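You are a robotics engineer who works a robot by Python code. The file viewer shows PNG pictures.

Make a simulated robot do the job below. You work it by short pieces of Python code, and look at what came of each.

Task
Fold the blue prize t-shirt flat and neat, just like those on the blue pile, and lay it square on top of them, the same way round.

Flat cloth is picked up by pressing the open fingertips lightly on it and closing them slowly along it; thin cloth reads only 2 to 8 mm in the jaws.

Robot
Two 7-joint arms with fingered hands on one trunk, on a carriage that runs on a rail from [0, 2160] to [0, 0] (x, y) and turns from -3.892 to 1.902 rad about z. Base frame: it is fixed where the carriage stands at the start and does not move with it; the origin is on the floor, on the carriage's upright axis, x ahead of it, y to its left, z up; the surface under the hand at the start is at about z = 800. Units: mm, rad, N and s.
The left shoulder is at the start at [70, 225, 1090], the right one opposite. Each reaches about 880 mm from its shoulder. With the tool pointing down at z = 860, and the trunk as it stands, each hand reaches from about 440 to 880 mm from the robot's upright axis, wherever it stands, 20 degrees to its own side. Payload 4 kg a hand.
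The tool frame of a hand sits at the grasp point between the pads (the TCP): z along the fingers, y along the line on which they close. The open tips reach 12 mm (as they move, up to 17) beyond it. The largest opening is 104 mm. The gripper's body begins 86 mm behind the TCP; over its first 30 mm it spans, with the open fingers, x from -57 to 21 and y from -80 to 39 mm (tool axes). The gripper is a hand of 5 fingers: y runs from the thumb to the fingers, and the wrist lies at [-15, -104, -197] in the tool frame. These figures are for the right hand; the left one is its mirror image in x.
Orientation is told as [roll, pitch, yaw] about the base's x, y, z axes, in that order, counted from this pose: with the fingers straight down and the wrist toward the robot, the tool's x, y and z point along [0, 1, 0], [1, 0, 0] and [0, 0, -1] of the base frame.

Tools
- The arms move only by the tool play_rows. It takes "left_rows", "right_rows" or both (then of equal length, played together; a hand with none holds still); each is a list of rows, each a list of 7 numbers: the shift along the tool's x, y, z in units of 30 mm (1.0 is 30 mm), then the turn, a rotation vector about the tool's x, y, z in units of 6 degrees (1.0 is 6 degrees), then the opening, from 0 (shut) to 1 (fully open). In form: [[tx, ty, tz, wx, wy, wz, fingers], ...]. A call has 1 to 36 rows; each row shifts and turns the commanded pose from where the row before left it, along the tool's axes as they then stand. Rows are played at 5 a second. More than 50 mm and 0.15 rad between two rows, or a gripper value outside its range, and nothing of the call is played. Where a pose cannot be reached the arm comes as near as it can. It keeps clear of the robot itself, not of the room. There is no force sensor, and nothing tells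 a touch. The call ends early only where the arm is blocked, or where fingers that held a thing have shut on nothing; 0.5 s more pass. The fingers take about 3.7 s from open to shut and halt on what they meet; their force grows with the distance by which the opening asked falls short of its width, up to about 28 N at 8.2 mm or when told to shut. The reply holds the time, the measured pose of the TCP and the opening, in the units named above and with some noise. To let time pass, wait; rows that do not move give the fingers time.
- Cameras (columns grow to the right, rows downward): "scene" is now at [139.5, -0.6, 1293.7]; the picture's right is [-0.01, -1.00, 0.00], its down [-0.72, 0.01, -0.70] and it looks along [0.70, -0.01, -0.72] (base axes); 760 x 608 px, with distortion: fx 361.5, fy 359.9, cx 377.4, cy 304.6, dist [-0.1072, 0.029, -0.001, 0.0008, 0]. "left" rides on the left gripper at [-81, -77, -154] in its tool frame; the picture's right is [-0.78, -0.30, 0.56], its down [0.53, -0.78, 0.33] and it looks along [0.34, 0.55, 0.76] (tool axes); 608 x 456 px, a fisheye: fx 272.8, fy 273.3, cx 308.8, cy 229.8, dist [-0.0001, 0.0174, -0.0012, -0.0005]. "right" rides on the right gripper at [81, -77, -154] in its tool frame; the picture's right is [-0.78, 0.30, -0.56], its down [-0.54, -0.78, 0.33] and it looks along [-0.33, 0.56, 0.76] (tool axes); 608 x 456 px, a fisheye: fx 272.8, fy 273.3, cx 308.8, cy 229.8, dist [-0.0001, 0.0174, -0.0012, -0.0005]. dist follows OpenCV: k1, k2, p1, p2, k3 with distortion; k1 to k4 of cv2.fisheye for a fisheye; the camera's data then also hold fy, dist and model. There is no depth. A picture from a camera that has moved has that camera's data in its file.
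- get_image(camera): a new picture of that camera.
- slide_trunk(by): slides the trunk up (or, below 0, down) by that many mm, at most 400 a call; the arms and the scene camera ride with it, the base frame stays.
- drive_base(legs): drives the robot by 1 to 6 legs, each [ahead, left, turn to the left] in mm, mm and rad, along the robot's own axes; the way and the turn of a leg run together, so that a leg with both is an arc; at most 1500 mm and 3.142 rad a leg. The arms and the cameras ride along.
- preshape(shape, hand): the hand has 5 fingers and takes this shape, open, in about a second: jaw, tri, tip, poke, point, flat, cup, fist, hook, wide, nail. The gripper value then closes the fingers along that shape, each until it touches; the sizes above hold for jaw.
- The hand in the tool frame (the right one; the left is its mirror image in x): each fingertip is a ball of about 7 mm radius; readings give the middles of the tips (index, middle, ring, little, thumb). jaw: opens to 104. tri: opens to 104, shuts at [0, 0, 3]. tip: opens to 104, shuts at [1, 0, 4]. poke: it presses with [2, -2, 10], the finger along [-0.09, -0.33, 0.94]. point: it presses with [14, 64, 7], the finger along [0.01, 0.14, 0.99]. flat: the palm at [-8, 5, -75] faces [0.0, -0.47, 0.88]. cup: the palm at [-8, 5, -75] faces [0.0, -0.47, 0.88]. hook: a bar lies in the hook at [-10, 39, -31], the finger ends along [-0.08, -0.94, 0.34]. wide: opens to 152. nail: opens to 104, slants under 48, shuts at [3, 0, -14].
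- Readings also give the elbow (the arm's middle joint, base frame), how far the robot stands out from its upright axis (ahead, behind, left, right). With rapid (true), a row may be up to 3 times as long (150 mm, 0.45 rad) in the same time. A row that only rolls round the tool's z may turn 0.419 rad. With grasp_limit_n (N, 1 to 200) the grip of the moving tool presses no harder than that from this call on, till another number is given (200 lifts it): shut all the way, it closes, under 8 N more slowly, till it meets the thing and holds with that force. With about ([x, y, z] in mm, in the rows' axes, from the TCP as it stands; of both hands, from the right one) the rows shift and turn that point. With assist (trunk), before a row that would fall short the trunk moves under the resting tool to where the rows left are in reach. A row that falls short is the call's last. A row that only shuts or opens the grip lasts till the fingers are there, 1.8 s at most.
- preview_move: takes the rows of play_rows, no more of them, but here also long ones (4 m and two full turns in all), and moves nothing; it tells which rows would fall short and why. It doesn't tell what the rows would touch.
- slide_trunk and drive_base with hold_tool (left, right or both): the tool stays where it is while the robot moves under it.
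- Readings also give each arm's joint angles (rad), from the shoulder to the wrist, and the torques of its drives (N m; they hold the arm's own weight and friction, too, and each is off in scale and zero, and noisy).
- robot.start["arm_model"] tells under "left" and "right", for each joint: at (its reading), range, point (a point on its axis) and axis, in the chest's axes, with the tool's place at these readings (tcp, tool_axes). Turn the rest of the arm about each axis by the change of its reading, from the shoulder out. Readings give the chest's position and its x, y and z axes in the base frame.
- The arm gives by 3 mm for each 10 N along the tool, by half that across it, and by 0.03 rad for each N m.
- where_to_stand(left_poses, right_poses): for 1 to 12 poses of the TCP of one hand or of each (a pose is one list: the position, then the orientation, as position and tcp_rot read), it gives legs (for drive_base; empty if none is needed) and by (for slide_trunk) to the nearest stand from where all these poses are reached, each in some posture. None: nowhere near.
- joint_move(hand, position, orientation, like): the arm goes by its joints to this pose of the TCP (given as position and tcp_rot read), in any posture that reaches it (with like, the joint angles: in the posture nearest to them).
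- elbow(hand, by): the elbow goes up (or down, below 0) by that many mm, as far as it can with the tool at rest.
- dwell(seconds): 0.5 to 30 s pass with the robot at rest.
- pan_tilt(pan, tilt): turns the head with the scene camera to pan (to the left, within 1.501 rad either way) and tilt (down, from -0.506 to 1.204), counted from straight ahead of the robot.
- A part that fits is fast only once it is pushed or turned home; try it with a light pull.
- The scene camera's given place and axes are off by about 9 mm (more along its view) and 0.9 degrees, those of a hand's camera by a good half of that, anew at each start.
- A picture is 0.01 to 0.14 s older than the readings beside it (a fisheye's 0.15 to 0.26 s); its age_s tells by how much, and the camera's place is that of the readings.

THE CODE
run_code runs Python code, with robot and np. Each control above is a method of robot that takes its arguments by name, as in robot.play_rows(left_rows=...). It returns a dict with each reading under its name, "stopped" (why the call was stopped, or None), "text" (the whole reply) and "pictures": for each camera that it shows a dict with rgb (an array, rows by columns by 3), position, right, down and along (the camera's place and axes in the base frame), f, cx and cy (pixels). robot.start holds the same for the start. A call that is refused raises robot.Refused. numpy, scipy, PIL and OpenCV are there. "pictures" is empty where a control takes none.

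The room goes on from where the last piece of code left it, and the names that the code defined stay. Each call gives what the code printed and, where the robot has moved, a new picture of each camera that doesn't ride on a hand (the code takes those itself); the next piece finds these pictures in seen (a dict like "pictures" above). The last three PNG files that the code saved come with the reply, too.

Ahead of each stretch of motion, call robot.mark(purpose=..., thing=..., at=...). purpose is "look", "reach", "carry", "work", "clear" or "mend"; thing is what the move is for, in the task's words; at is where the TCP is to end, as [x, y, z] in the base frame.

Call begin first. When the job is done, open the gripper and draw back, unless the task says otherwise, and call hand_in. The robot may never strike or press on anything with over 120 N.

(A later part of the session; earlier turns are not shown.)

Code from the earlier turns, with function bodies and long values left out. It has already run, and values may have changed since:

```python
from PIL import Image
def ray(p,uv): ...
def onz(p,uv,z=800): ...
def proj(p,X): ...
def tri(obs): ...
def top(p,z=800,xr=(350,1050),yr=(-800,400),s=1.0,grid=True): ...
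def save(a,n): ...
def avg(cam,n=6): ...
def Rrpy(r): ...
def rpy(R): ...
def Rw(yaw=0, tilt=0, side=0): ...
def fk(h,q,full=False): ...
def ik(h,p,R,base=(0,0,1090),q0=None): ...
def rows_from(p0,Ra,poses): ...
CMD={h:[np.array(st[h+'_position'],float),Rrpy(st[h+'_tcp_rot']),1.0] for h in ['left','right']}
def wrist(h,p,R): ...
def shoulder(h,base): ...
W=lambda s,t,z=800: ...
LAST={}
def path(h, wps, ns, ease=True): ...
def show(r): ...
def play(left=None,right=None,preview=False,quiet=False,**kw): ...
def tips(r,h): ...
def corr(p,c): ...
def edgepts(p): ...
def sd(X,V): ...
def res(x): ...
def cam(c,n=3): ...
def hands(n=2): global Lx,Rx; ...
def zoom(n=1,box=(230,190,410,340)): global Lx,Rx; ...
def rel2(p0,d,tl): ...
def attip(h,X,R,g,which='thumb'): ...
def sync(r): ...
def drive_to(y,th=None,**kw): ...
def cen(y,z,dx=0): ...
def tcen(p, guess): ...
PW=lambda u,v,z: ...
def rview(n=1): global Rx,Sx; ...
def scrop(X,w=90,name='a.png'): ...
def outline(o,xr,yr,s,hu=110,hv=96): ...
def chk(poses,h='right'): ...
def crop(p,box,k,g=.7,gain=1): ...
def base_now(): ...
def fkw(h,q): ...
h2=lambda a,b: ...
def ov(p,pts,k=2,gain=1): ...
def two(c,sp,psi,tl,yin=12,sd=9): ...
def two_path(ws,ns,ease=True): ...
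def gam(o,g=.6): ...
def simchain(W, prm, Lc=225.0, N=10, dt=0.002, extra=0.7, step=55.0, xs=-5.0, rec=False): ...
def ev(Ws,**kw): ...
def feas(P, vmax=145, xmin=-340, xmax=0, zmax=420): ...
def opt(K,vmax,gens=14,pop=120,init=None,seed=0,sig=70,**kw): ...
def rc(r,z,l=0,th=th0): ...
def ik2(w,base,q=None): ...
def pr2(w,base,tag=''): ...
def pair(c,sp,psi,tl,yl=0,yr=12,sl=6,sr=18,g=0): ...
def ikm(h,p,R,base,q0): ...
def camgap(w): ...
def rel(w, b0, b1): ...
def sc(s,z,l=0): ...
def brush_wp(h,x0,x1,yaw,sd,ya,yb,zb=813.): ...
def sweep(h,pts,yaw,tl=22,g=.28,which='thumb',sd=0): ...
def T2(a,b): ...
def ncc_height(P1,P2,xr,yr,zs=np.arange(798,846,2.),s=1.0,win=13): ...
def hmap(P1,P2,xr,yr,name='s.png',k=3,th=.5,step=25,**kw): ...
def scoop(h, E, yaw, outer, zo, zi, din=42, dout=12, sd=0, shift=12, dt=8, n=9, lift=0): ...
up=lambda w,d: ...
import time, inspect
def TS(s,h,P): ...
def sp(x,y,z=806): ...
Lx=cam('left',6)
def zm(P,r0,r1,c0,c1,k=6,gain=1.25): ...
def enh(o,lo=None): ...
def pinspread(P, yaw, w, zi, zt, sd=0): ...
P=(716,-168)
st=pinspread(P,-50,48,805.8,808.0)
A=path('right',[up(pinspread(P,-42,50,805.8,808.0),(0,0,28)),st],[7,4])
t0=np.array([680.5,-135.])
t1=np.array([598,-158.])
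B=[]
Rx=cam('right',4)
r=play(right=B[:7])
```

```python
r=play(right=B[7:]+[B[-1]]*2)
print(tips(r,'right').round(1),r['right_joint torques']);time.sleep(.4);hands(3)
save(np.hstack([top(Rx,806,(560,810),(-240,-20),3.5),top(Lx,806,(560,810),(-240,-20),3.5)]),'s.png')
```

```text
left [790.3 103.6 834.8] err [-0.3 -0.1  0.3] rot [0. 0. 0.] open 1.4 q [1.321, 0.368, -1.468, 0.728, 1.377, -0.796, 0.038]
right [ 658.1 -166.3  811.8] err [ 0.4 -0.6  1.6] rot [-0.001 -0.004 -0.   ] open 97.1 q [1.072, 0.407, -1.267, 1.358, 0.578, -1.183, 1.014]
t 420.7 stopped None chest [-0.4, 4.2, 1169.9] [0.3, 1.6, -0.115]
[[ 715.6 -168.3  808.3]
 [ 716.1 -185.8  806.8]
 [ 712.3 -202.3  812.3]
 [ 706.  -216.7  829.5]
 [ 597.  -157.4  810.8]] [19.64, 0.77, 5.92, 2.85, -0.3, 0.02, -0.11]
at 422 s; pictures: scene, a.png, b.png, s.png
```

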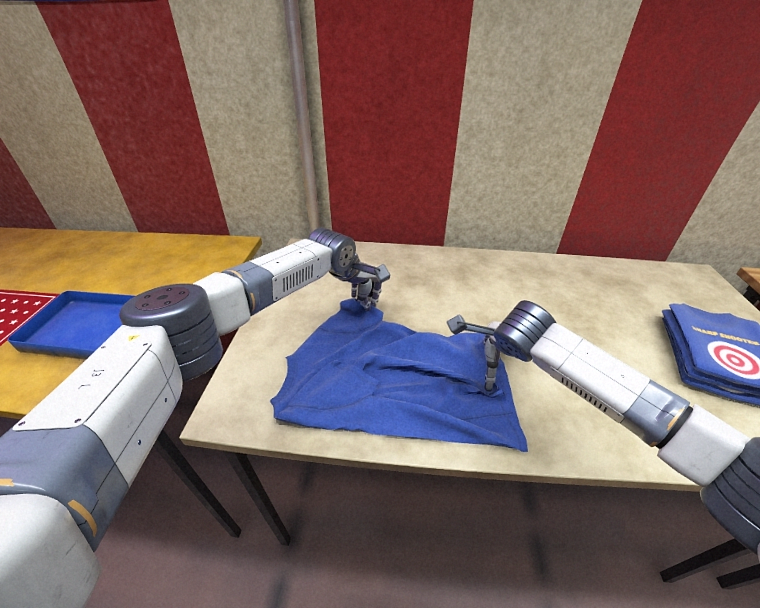

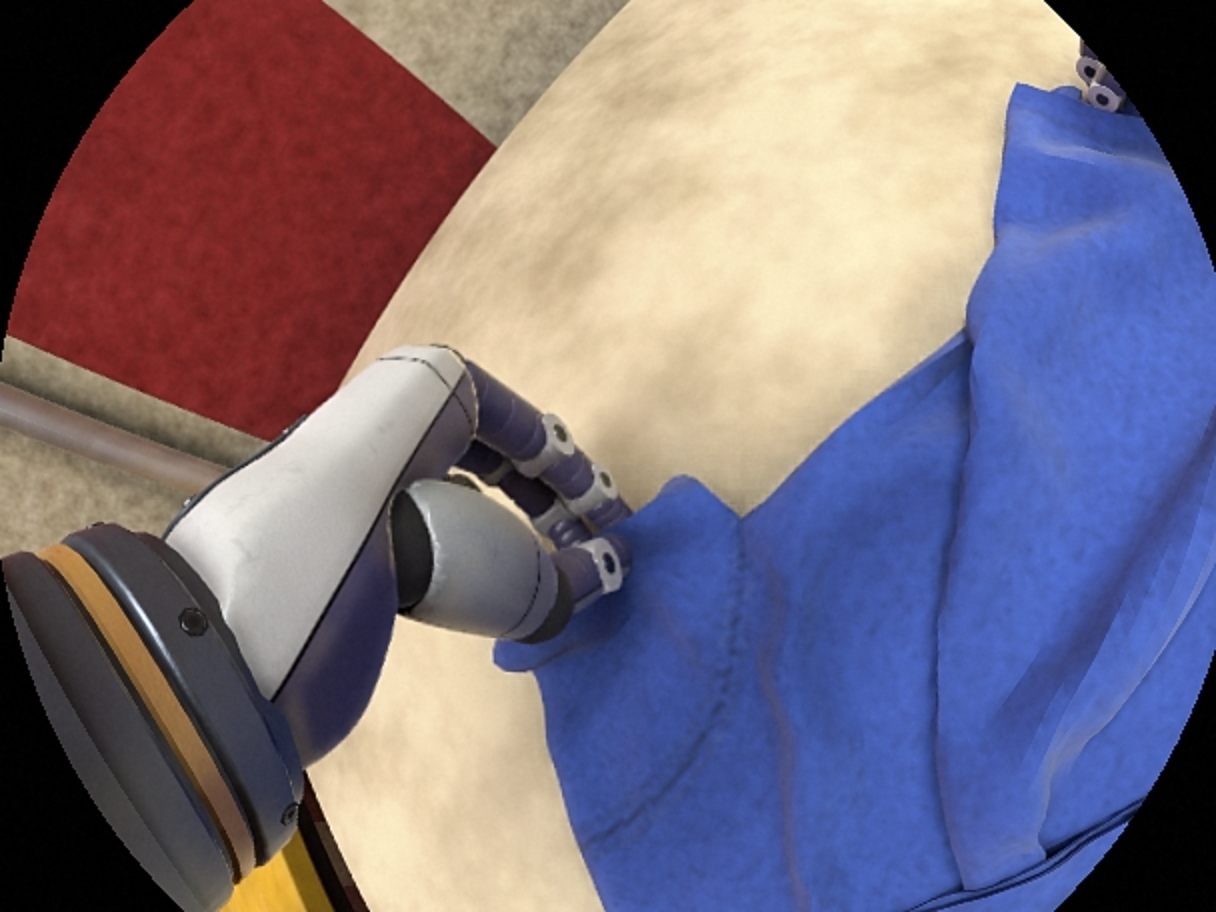

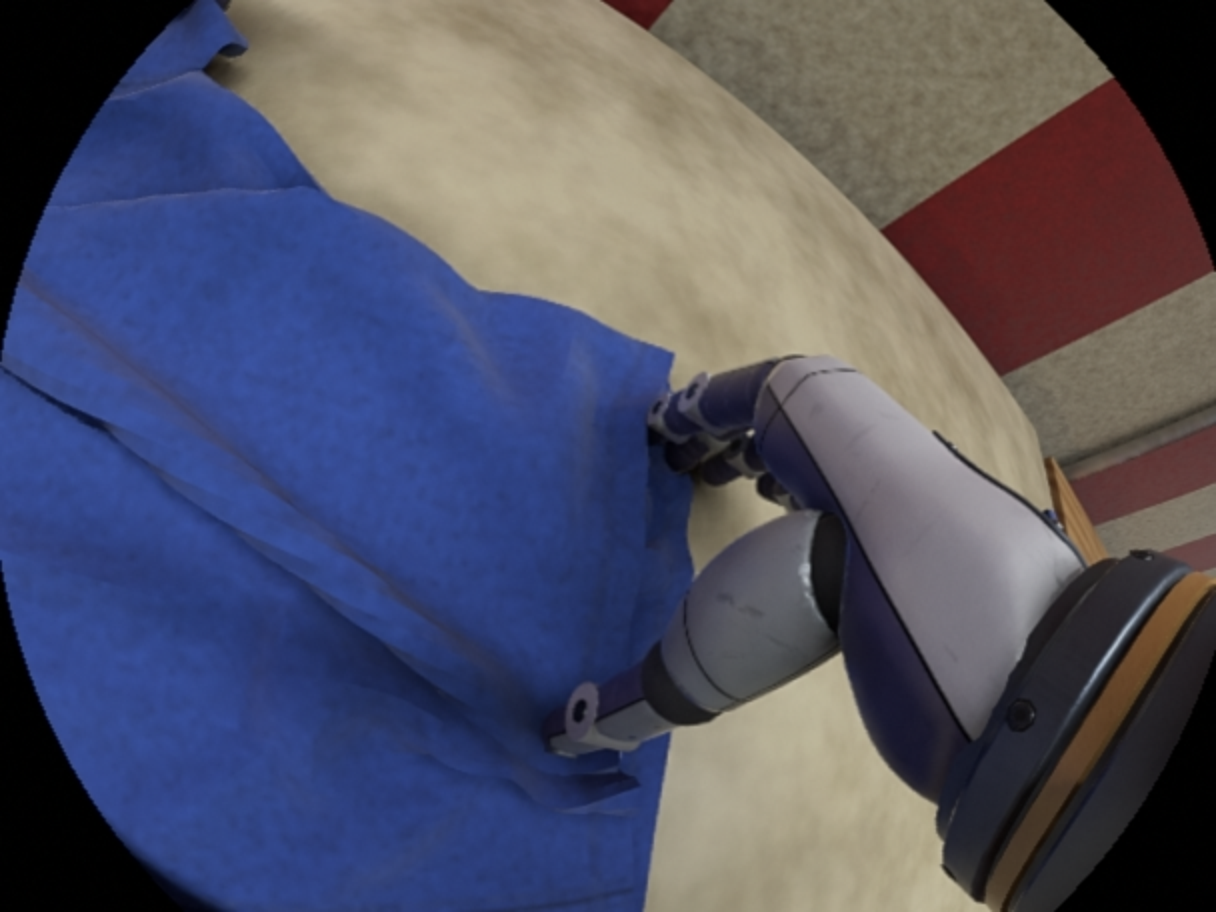

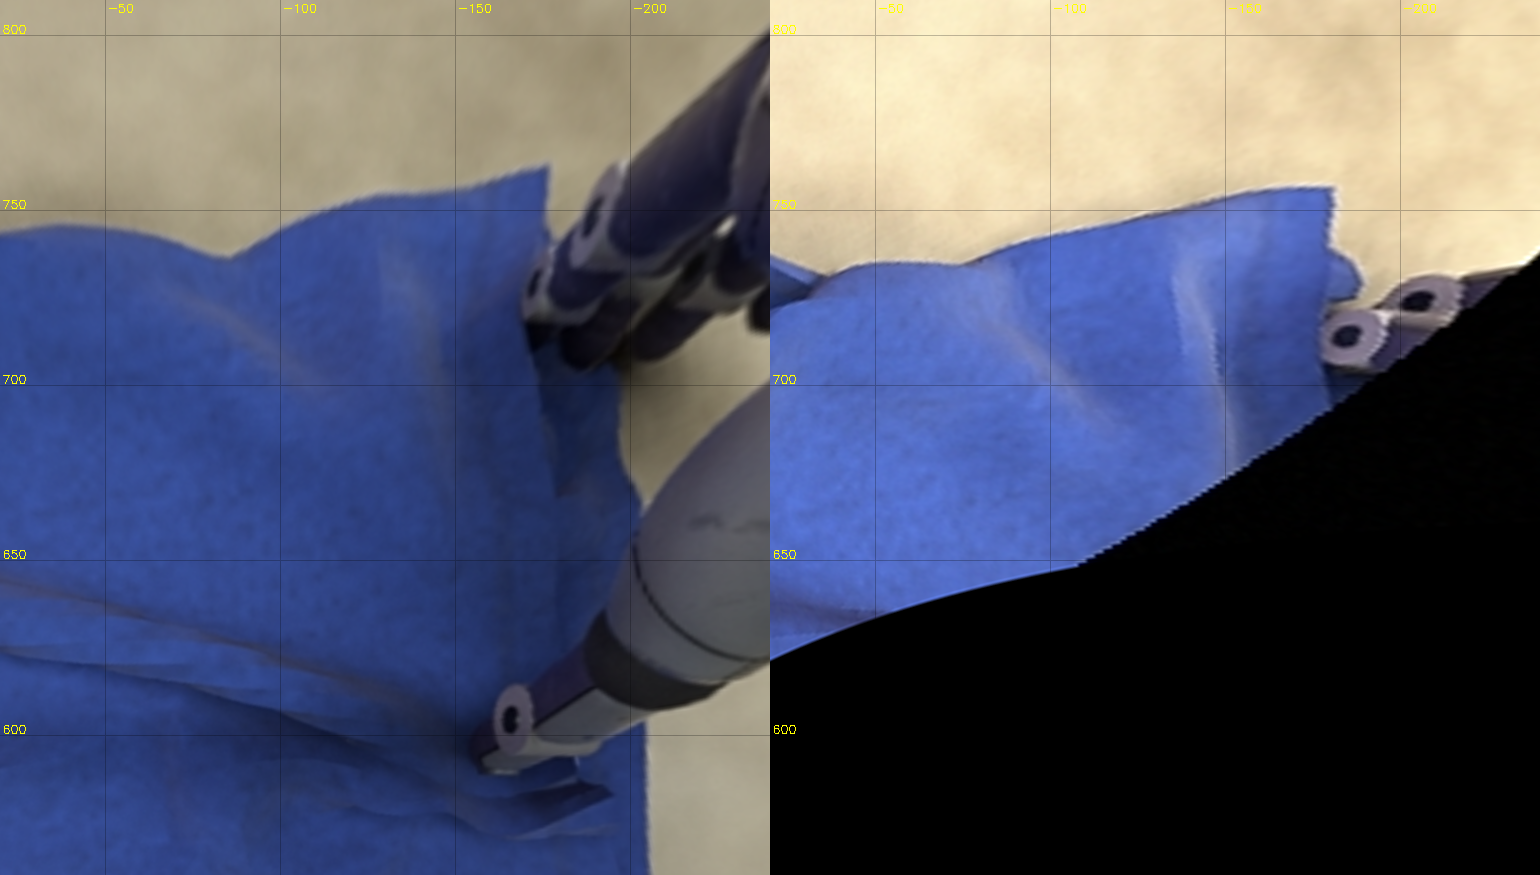

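```python
def ps(T,zt,P=P,zi=805.8):
    d=np.array(P)-np.array(T);D=np.linalg.norm(np.r_[d,zt-zi]);w=np.sqrt(D*D-6.3**2)
    yaw=np.degrees(np.arctan2(d[1],d[0])-np.arctan2(6.3,w));return pinspread(P,yaw,min(w,119),zi,zt)
seq=[((598,-158),814),((602,-157),821),((612,-156),824),((623,-155),824),((634,-154),823),((645,-153),822),((655,-152),820),((661,-151),817),((662,-151),813),((662,-151),810),((662,-151),808)]
seq+=[((662-64*s,-151-8*s),808) for s in np.linspace(0,1,10)[1:]]
B=[ps(*a) for a in seq];B+=[B[-1]]*2
r=play(right=B,preview=True)
if 'every row' in r['text']:
    r=play(right=B);print(tips(r,'right').round(1));time.sleep(.4);hands(3)
    save(np.hstack([top(Rx,806,(560,810),(-240,-20),3.5),top(Lx,806,(560,810),(-240,-20),3.5)]),'s.png')
```

```text
right_rows 22 max mm 5.5 max rad 0.067
every row is in reach
left [790.1 103.6 834.8] err [-0.5 -0.1  0.3] rot [0. 0. 0.] open 1.4 q [1.319, 0.368, -1.468, 0.728, 1.377, -0.796, 0.038]
right [ 656.6 -166.1  812.2] err [-1.1  0.1  2. ] rot [-0.003 -0.002  0.   ] open 95.1 q [1.096, 0.414, -1.307, 1.361, 0.6, -1.173, 1.028]
t 428.8 stopped None chest [-0.6, 4.3, 1170.0] [0.3, 1.6, -0.115]
[[ 715.8 -167.3  810.1]
 [ 713.3 -184.9  807.8]
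 [ 711.1 -201.6  812.7]
 [ 706.2 -215.9  830.9]
 [ 598.9 -157.4  810.5]]
at 430 s; pictures: scene, a.png, b.png, s.png
```

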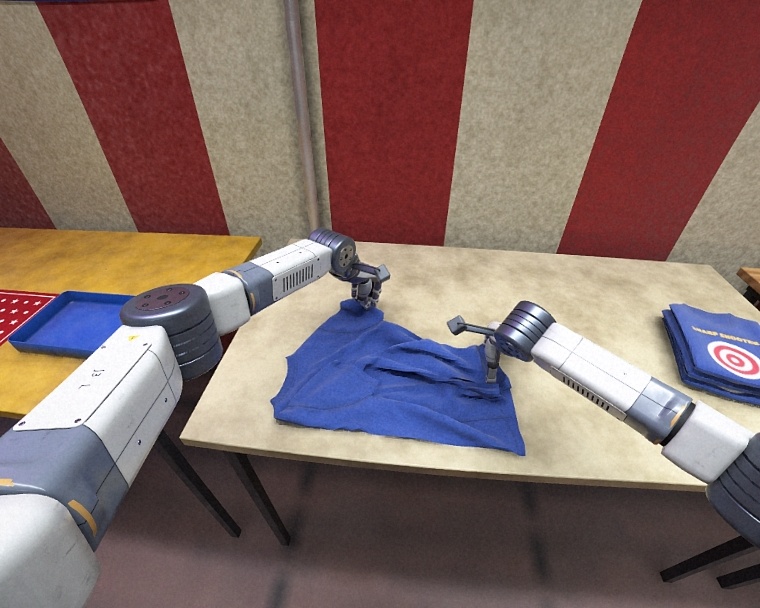

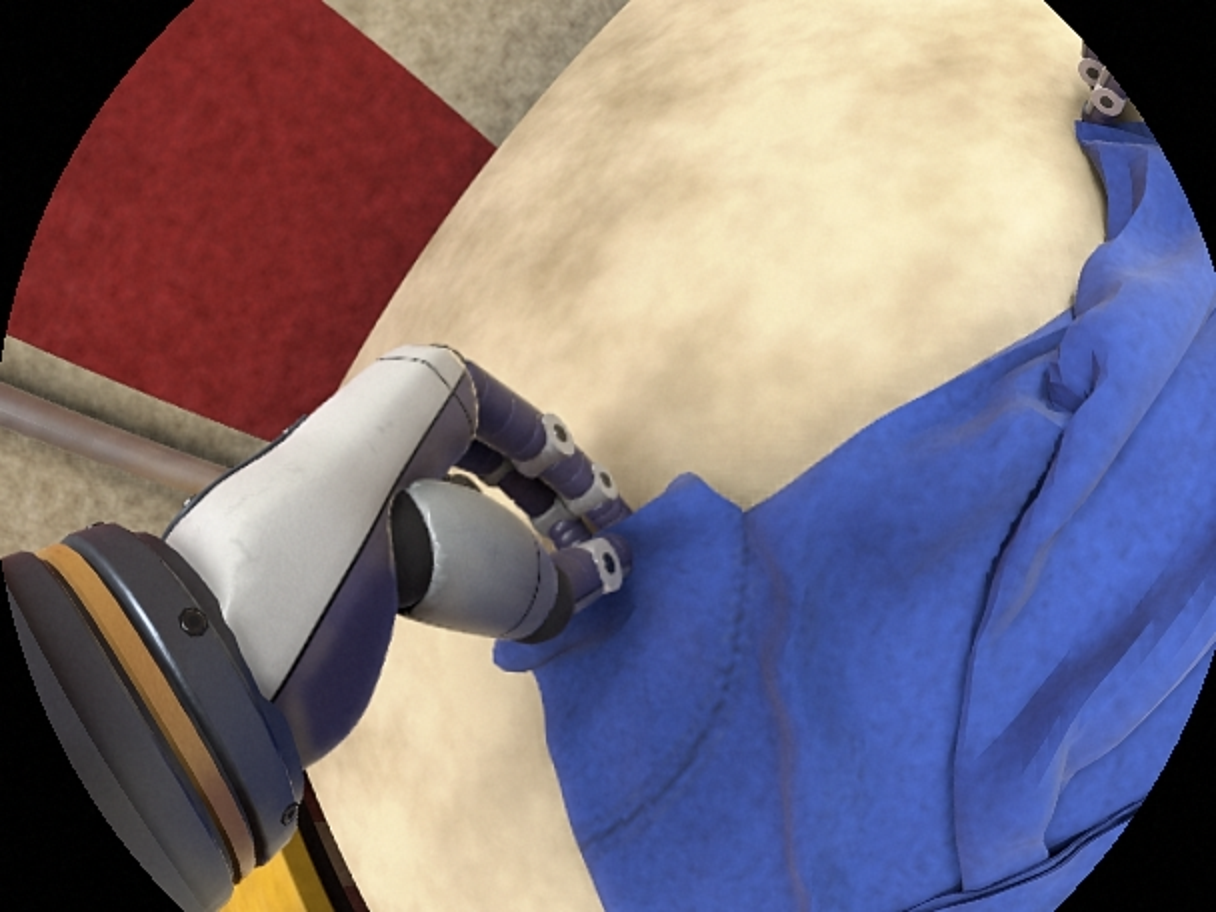

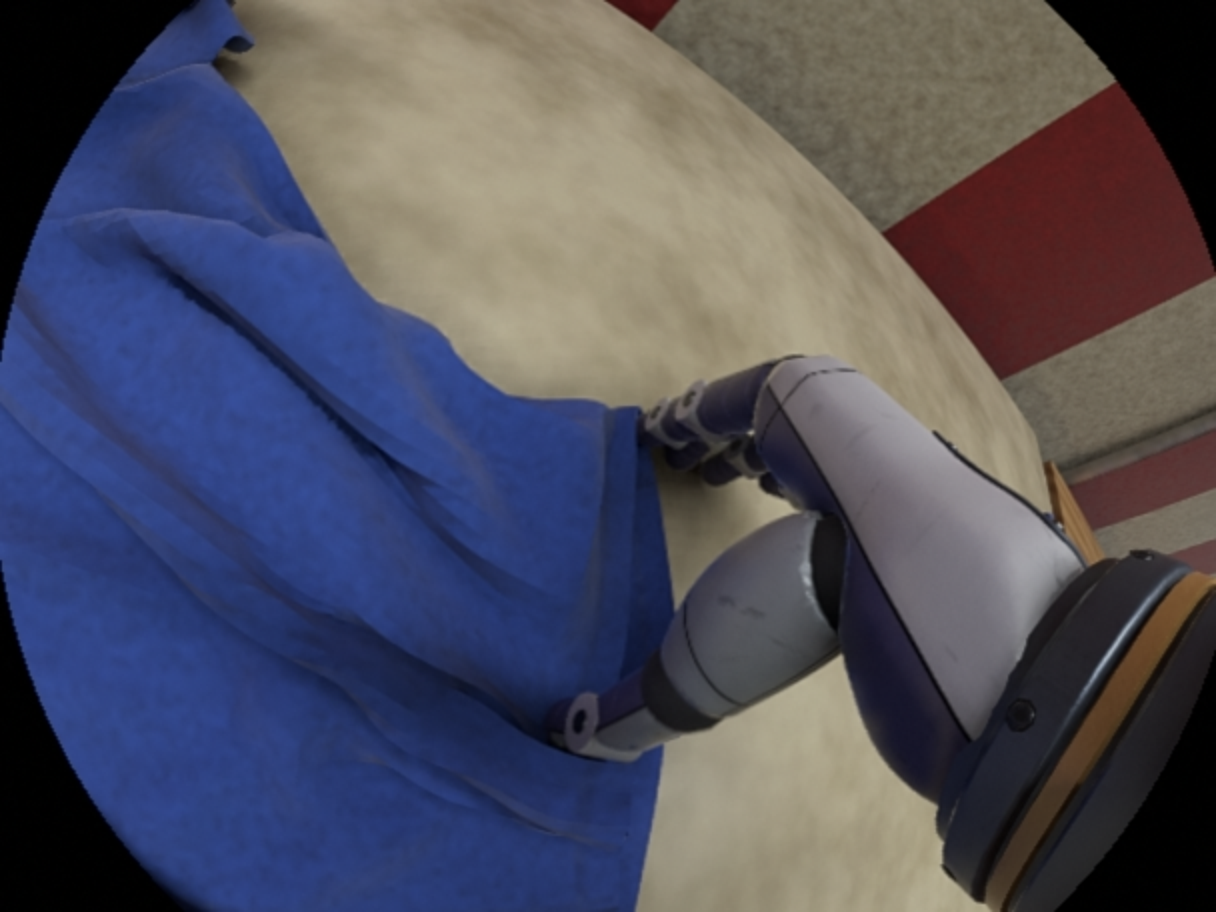

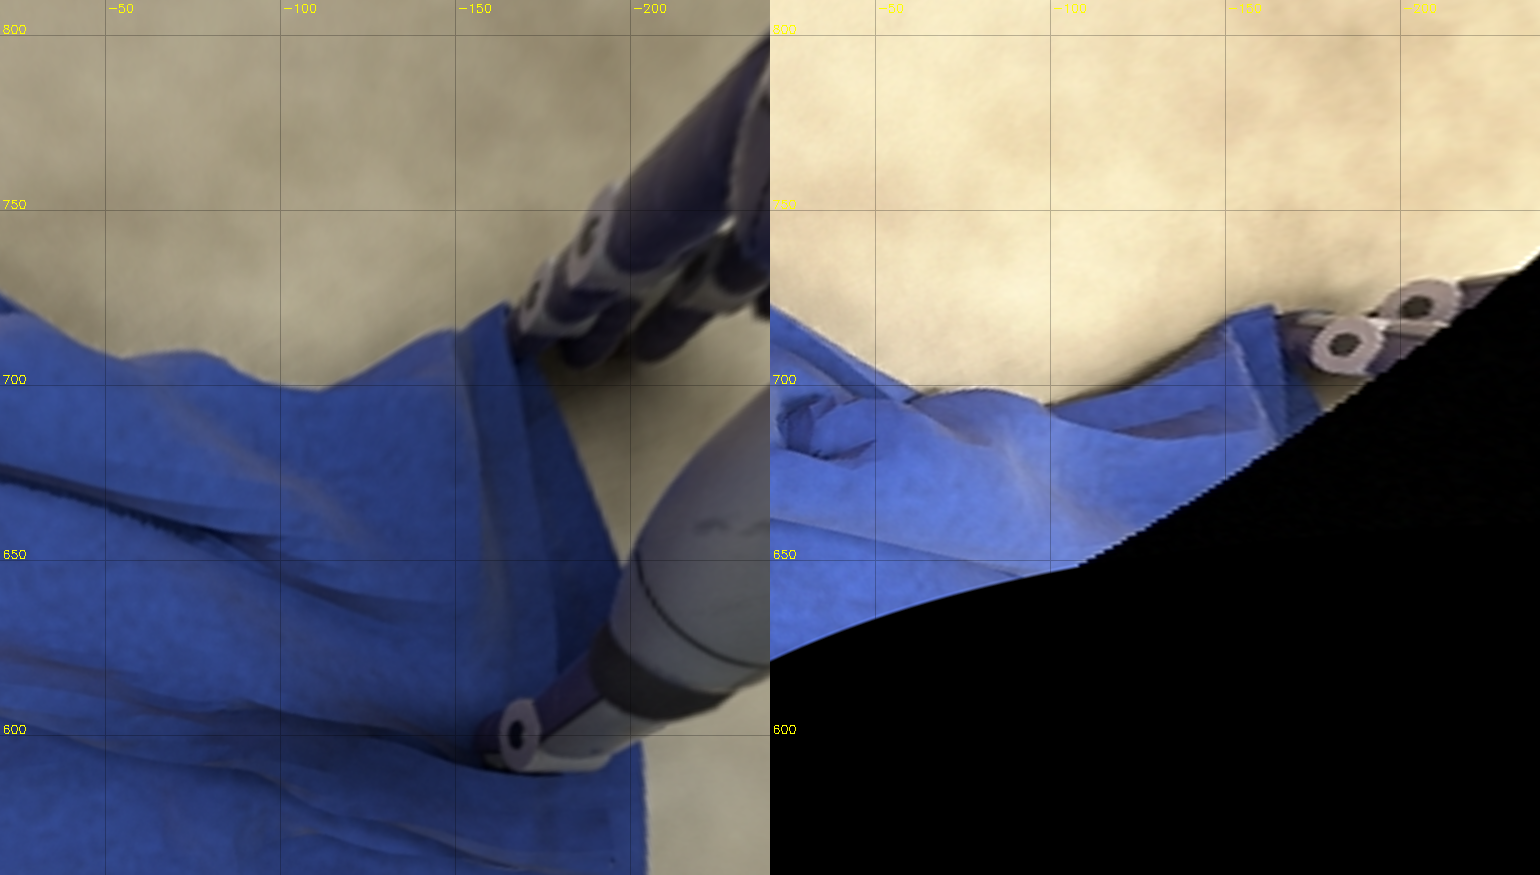

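```python
robot.mark(purpose='reach',thing='far hem corner of the blue prize t-shirt',at=[695,-150,850])
c=CMD['right']
R=path('right',[(c[0]+[0,-2,22],c[1],.95),((695,-152,850),Rw(10,-2,0),.42)],[3,7])
print(chk(R));r=play(right=R);time.sleep(.4);hands(3)
Z,C=hmap(Rx,Lx,(620,760),(-200,0),name='s.png',k=6,step=12)
```

```text
every row is in reach
left [790.5 103.4 834.5] err [-0.1 -0.3  0. ] rot [0. 0. 0.] open 1.4 q [1.319, 0.367, -1.468, 0.726, 1.377, -0.796, 0.038]
right [ 695.3 -152.6  850.9] err [ 0.3 -0.6  0.9] rot [-0.002 -0.004 -0.001] open 42.6 q [1.203, 0.356, -1.285, 1.173, 0.88, -1.035, 0.564]
t 432.7 stopped None chest [0.0, 4.1, 1170.5] [0.3, 1.6, -0.115]
at 433 s; pictures: scene, a.png, b.png, s.png
```

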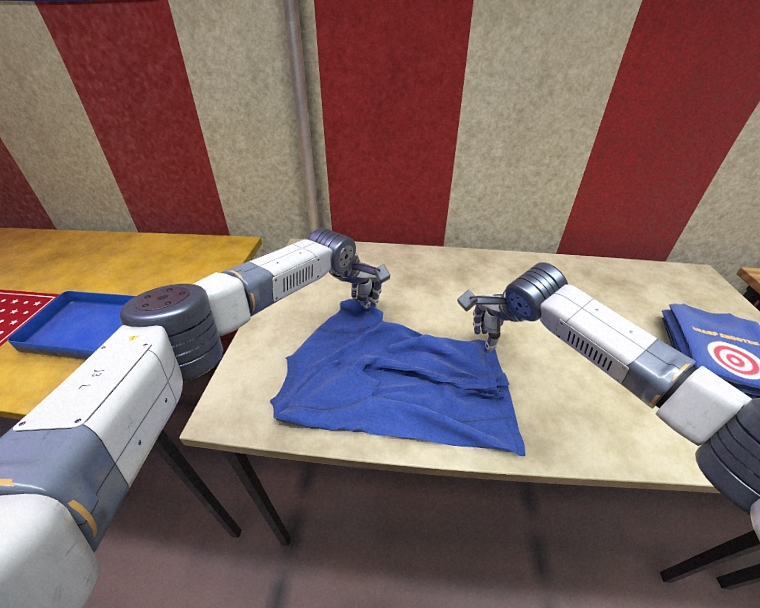

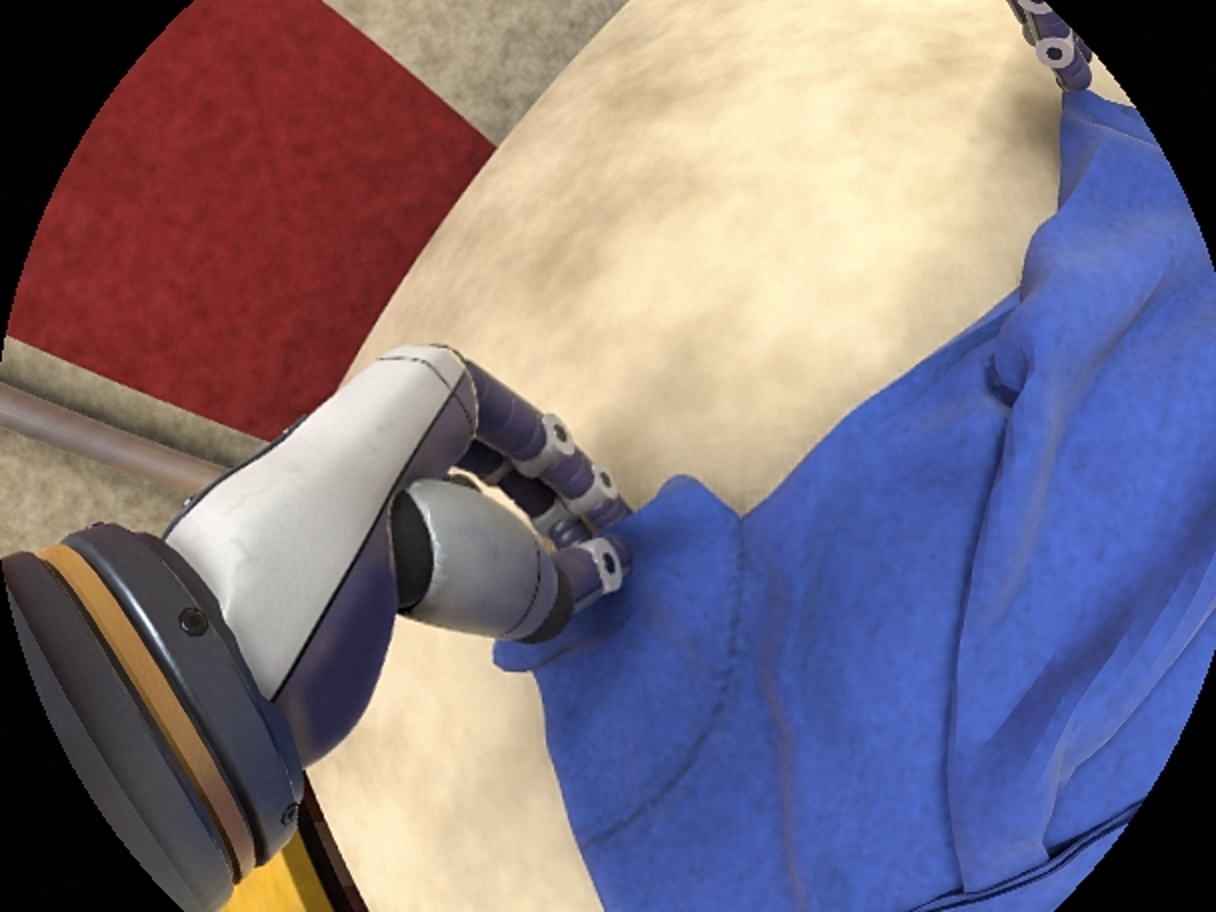

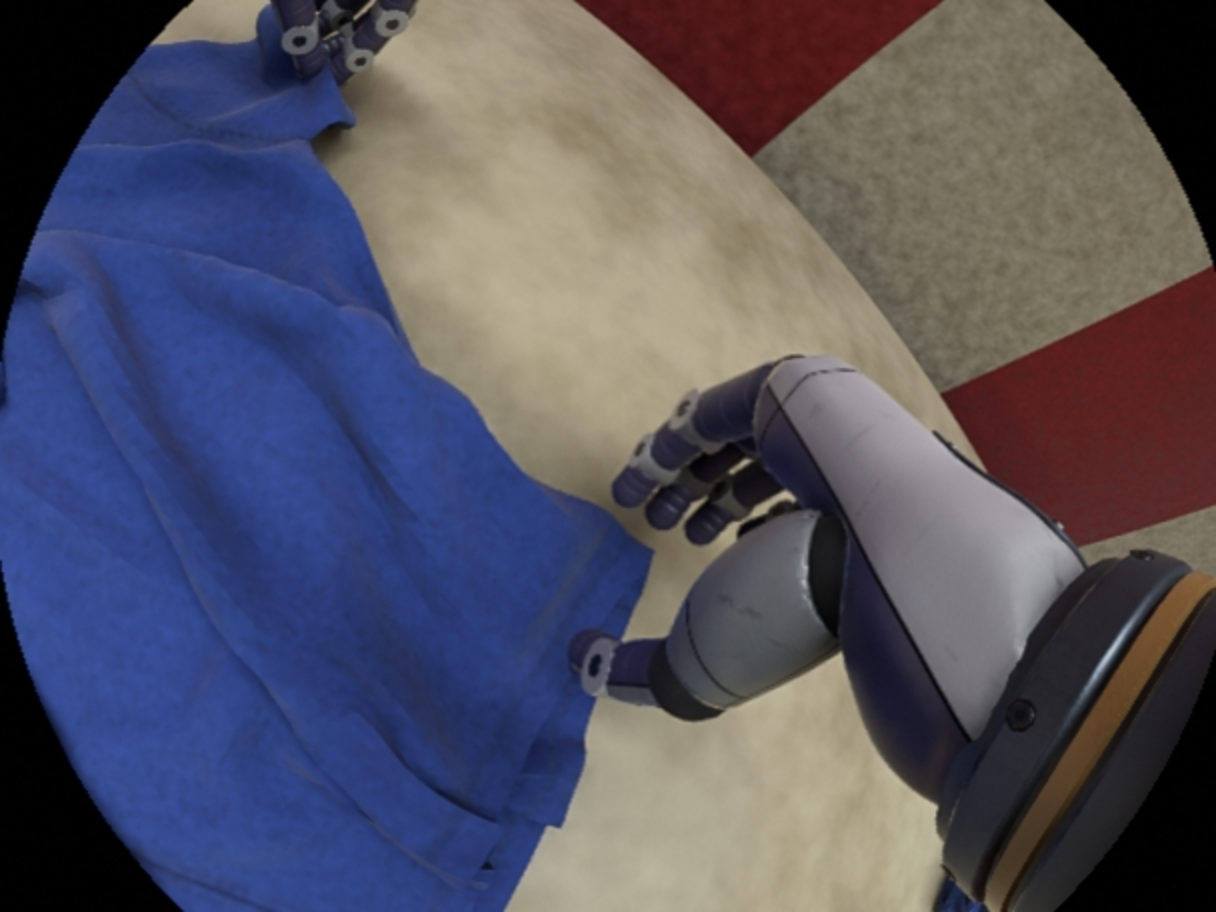

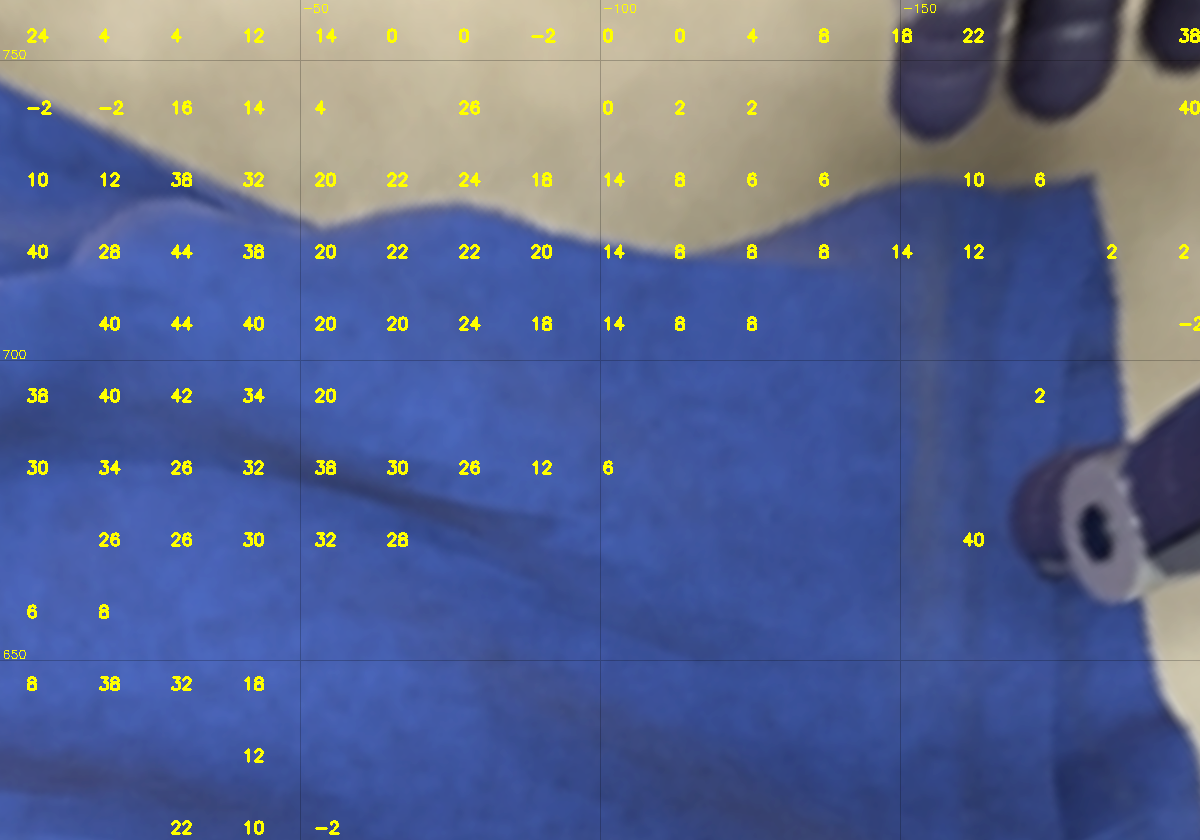

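```python
st,cl=scoop('right',(730,-157),3,'finger',806.0,807.6,din=44,dout=12,shift=8,dt=2,n=10)
A=path('right',[up(st,(0,0,18)),st],[4,3])
e=cl[-1]
rows=A+cl+[e]+[up(e,(1,0,4)),up(e,(3,0,12)),up(e,(6,0,24)),up(e,(8,0,32))]
print(chk(rows))
robot.mark(purpose='reach',thing='far hem corner of the blue prize t-shirt',at=[float(v) for v in e[0]])
r=play(right=rows,grasp_limit_n=18);time.sleep(.4)
hands(3);save(zm(Rx,200,360,220,400,6),'s.png')
```

```text
every row is in reach
left [790.5 103.5 834.7] err [-0.1 -0.2  0.2] rot [0. 0. 0.] open 1.4 q [1.321, 0.368, -1.468, 0.73, 1.377, -0.798, 0.04]
right [ 713.9 -156.6  843. ] err [-0.2 -0.9  0.7] rot [-0.002  0.001 -0.001] open 9.0 q [1.218, 0.286, -1.292, 1.044, 0.846, -1.047, 0.644]
t 437.9 stopped None chest [-0.1, 4.1, 1169.4] [0.3, 1.6, -0.115]
at 438 s; pictures: scene, a.png, b.png, s.png
```

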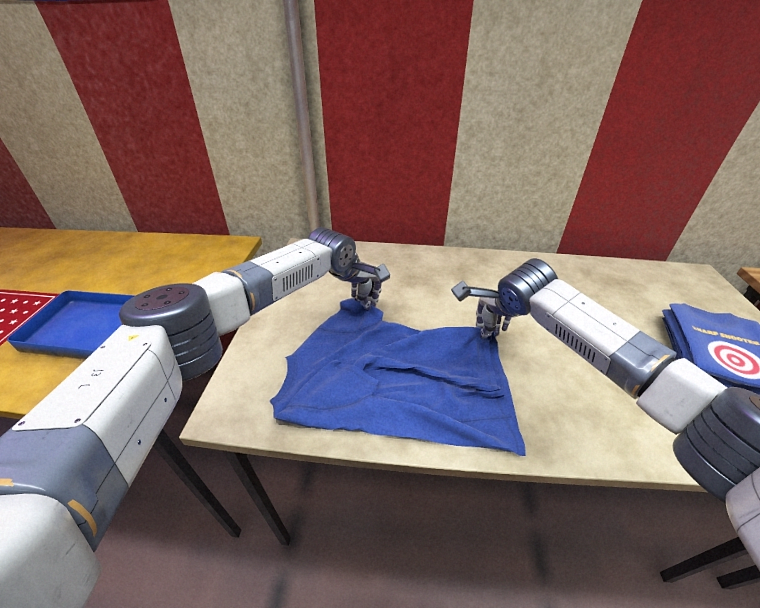

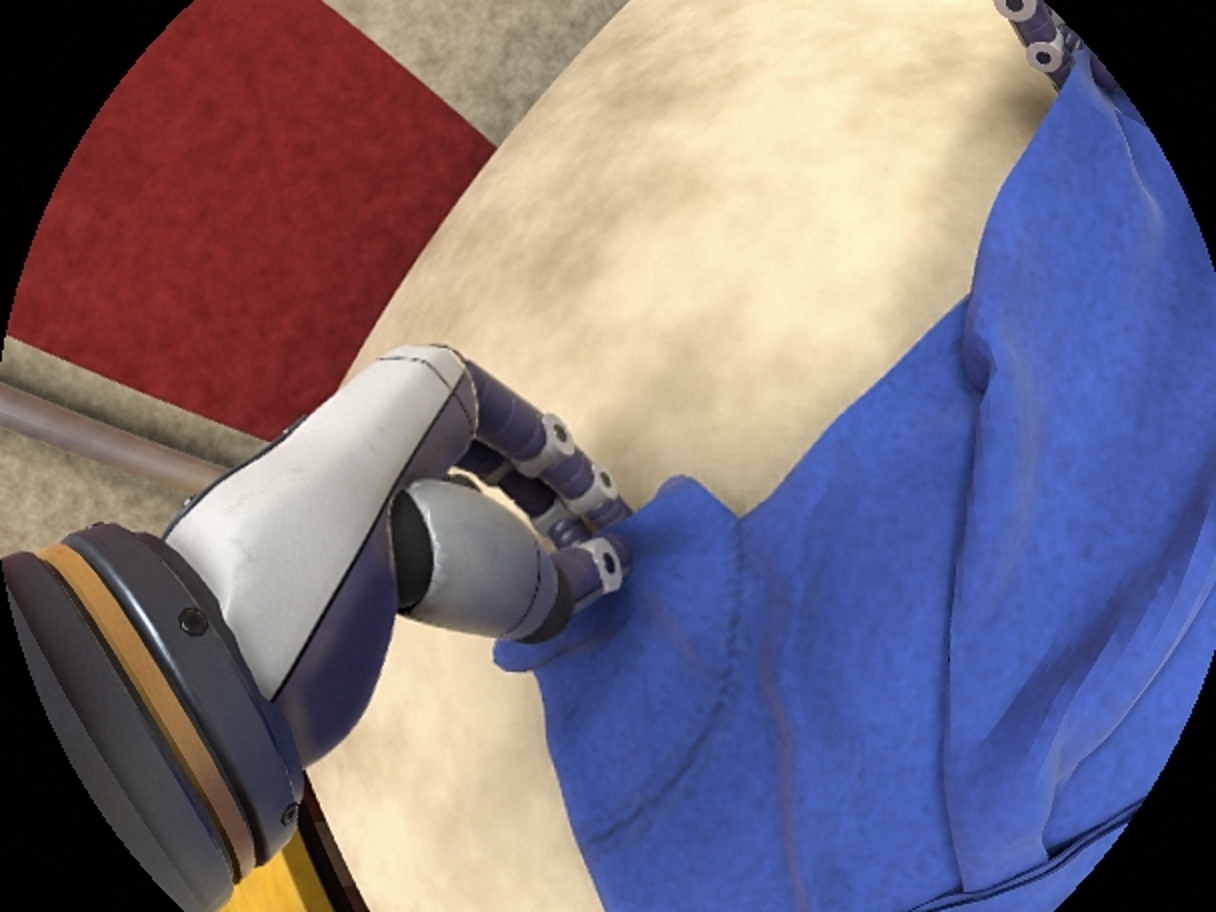

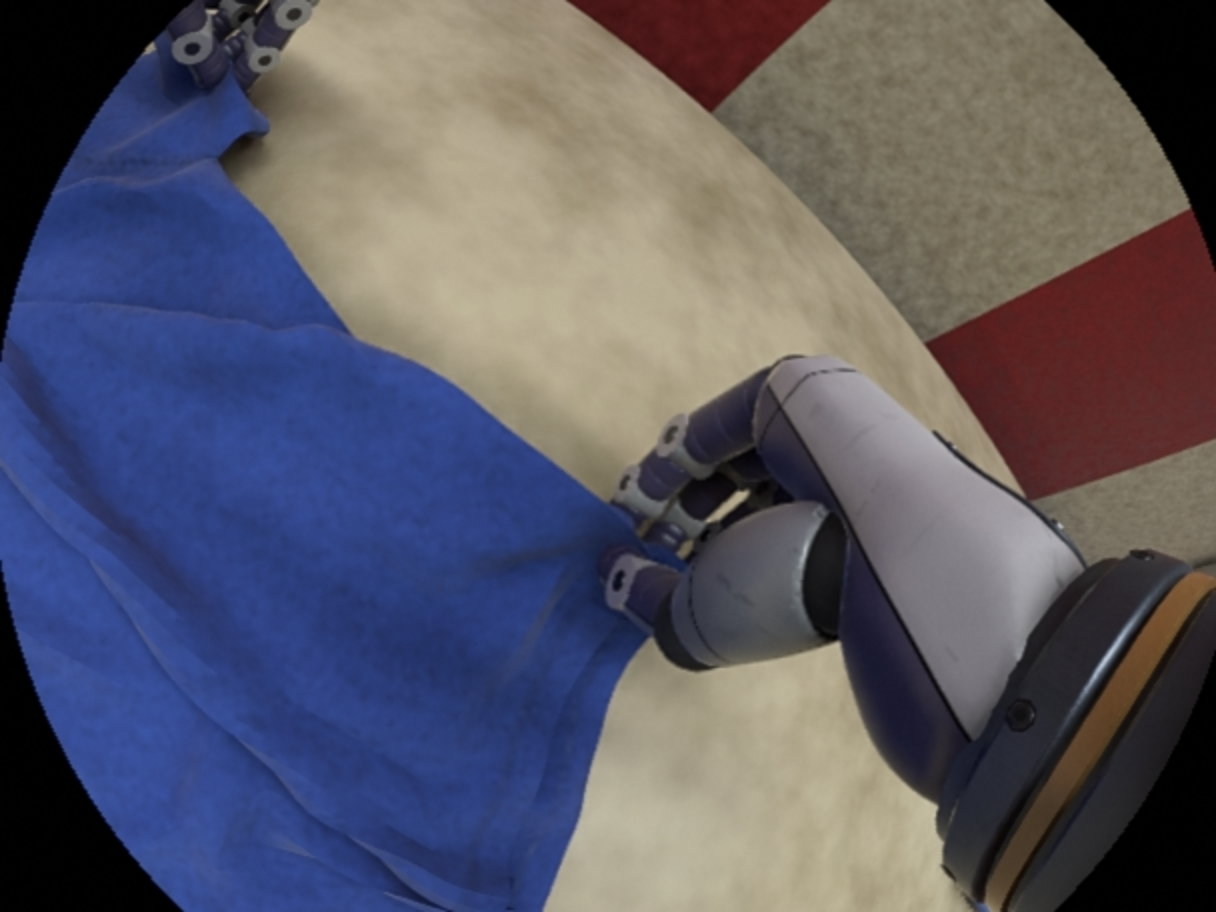

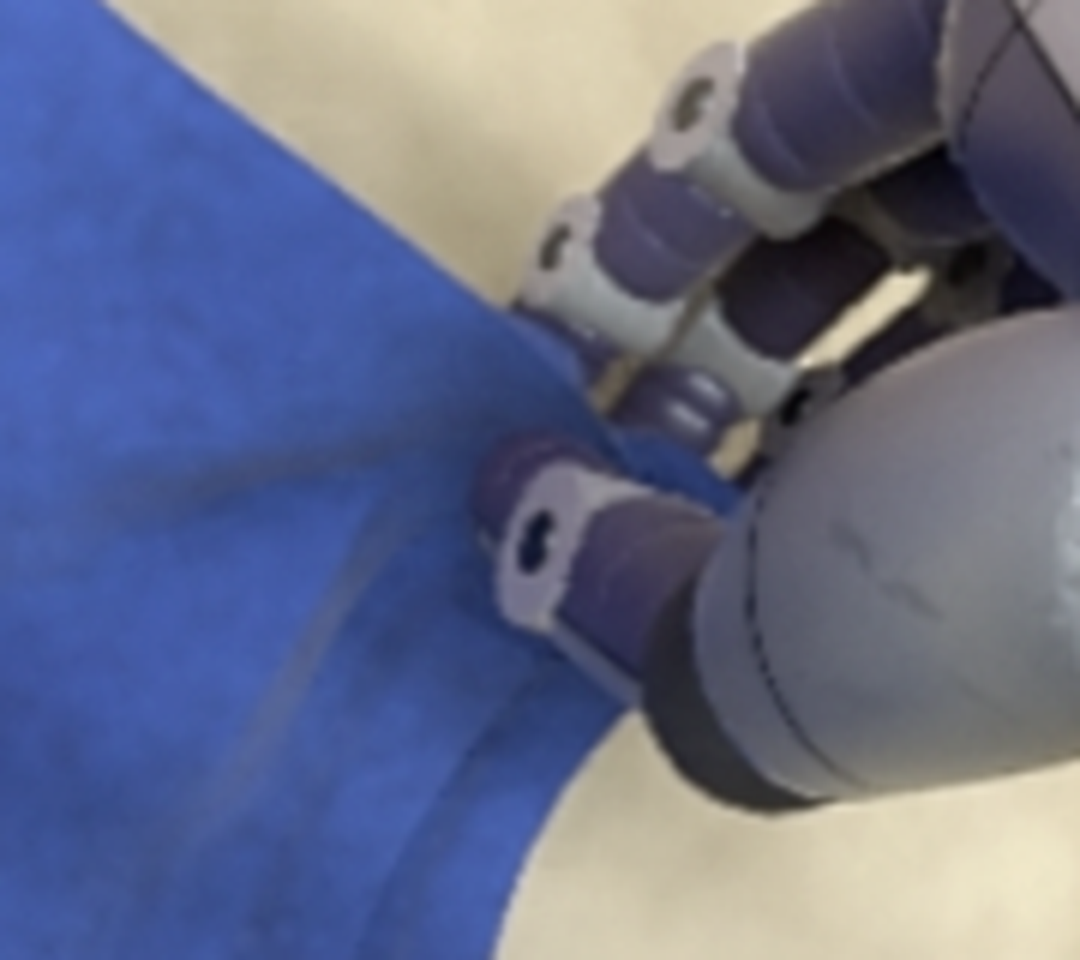

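```python
WL=[((745,106,975),Rw(-20,3,0),0),((620,118,1180),Rw(-12,10,0),0),((505,125,1325),Rw(-8,16,0),0)]
WR=[((690,-152,940),Rw(2,2,0),0),((600,-138,1105),Rw(2,9,0),0),((505,-128,1235),Rw(2,14,0),0)]
L=path('left',WL,[6,8,7]);R=path('right',WR,[6,8,7])
print([round(np.linalg.norm(a[0]-b[0])) for a,b in zip(L,R)],min(camgap(w) for w in zip(L,R)))
r=play(L,R,preview=True)
```

```text
[270, 269, 268, 267, 267, 266, 266, 266, 266, 266, 266, 267, 267, 268, 268, 268, 268, 269, 269, 269, 269] 139.98609140968577
left_rows 21 max mm 34.0 max rad 0.025
right_rows 21 max mm 27.1 max rad 0.016
every row is in reach
at 438 s; pictures: scene
```

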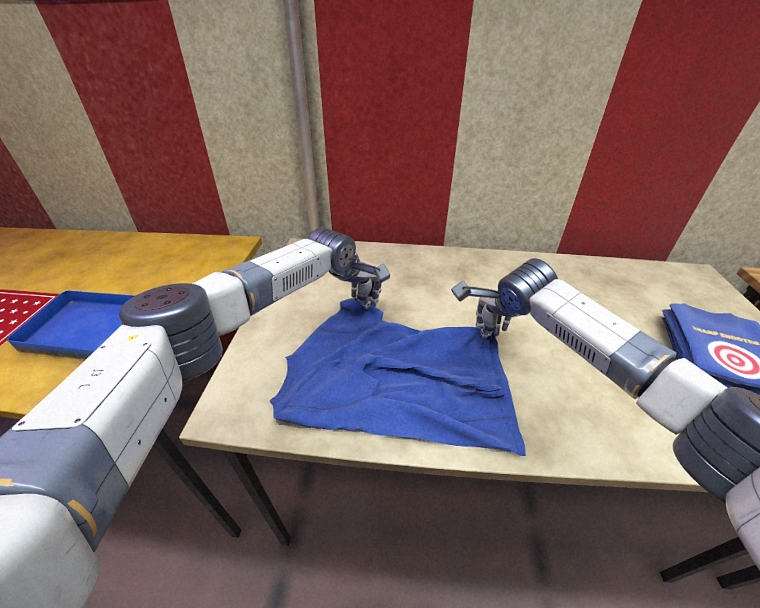

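```python
robot.mark(purpose='mend',thing='blue prize t-shirt (let it hang straight)',at=[505,0,1280])
r=play(L,R);time.sleep(1.0)
S=cam('scene',3);Image.fromarray(S['rgb']).resize((1520,1216),Image.BICUBIC).save('s.png');hands()
```

```text
left [ 504.5  125.4 1324.7] err [-0.5  0.4 -0.3] rot [ 0.002 -0.    -0.001] open 1.2 q [2.159, 0.819, -1.204, 1.922, 1.403, -1.738, 1.03]
right [ 504.9 -128.7 1235.4] err [-0.1 -0.7  0.4] rot [-0.002 -0.002 -0.002] open 7.2 q [1.782, 0.55, -1.04, 1.976, 1.127, -1.784, 1.107]
t 442.8 stopped None chest [0.3, 4.1, 1169.8] [0.3, 1.6, -0.115]
at 446 s; pictures: scene, s.png, a.png, b.png
```

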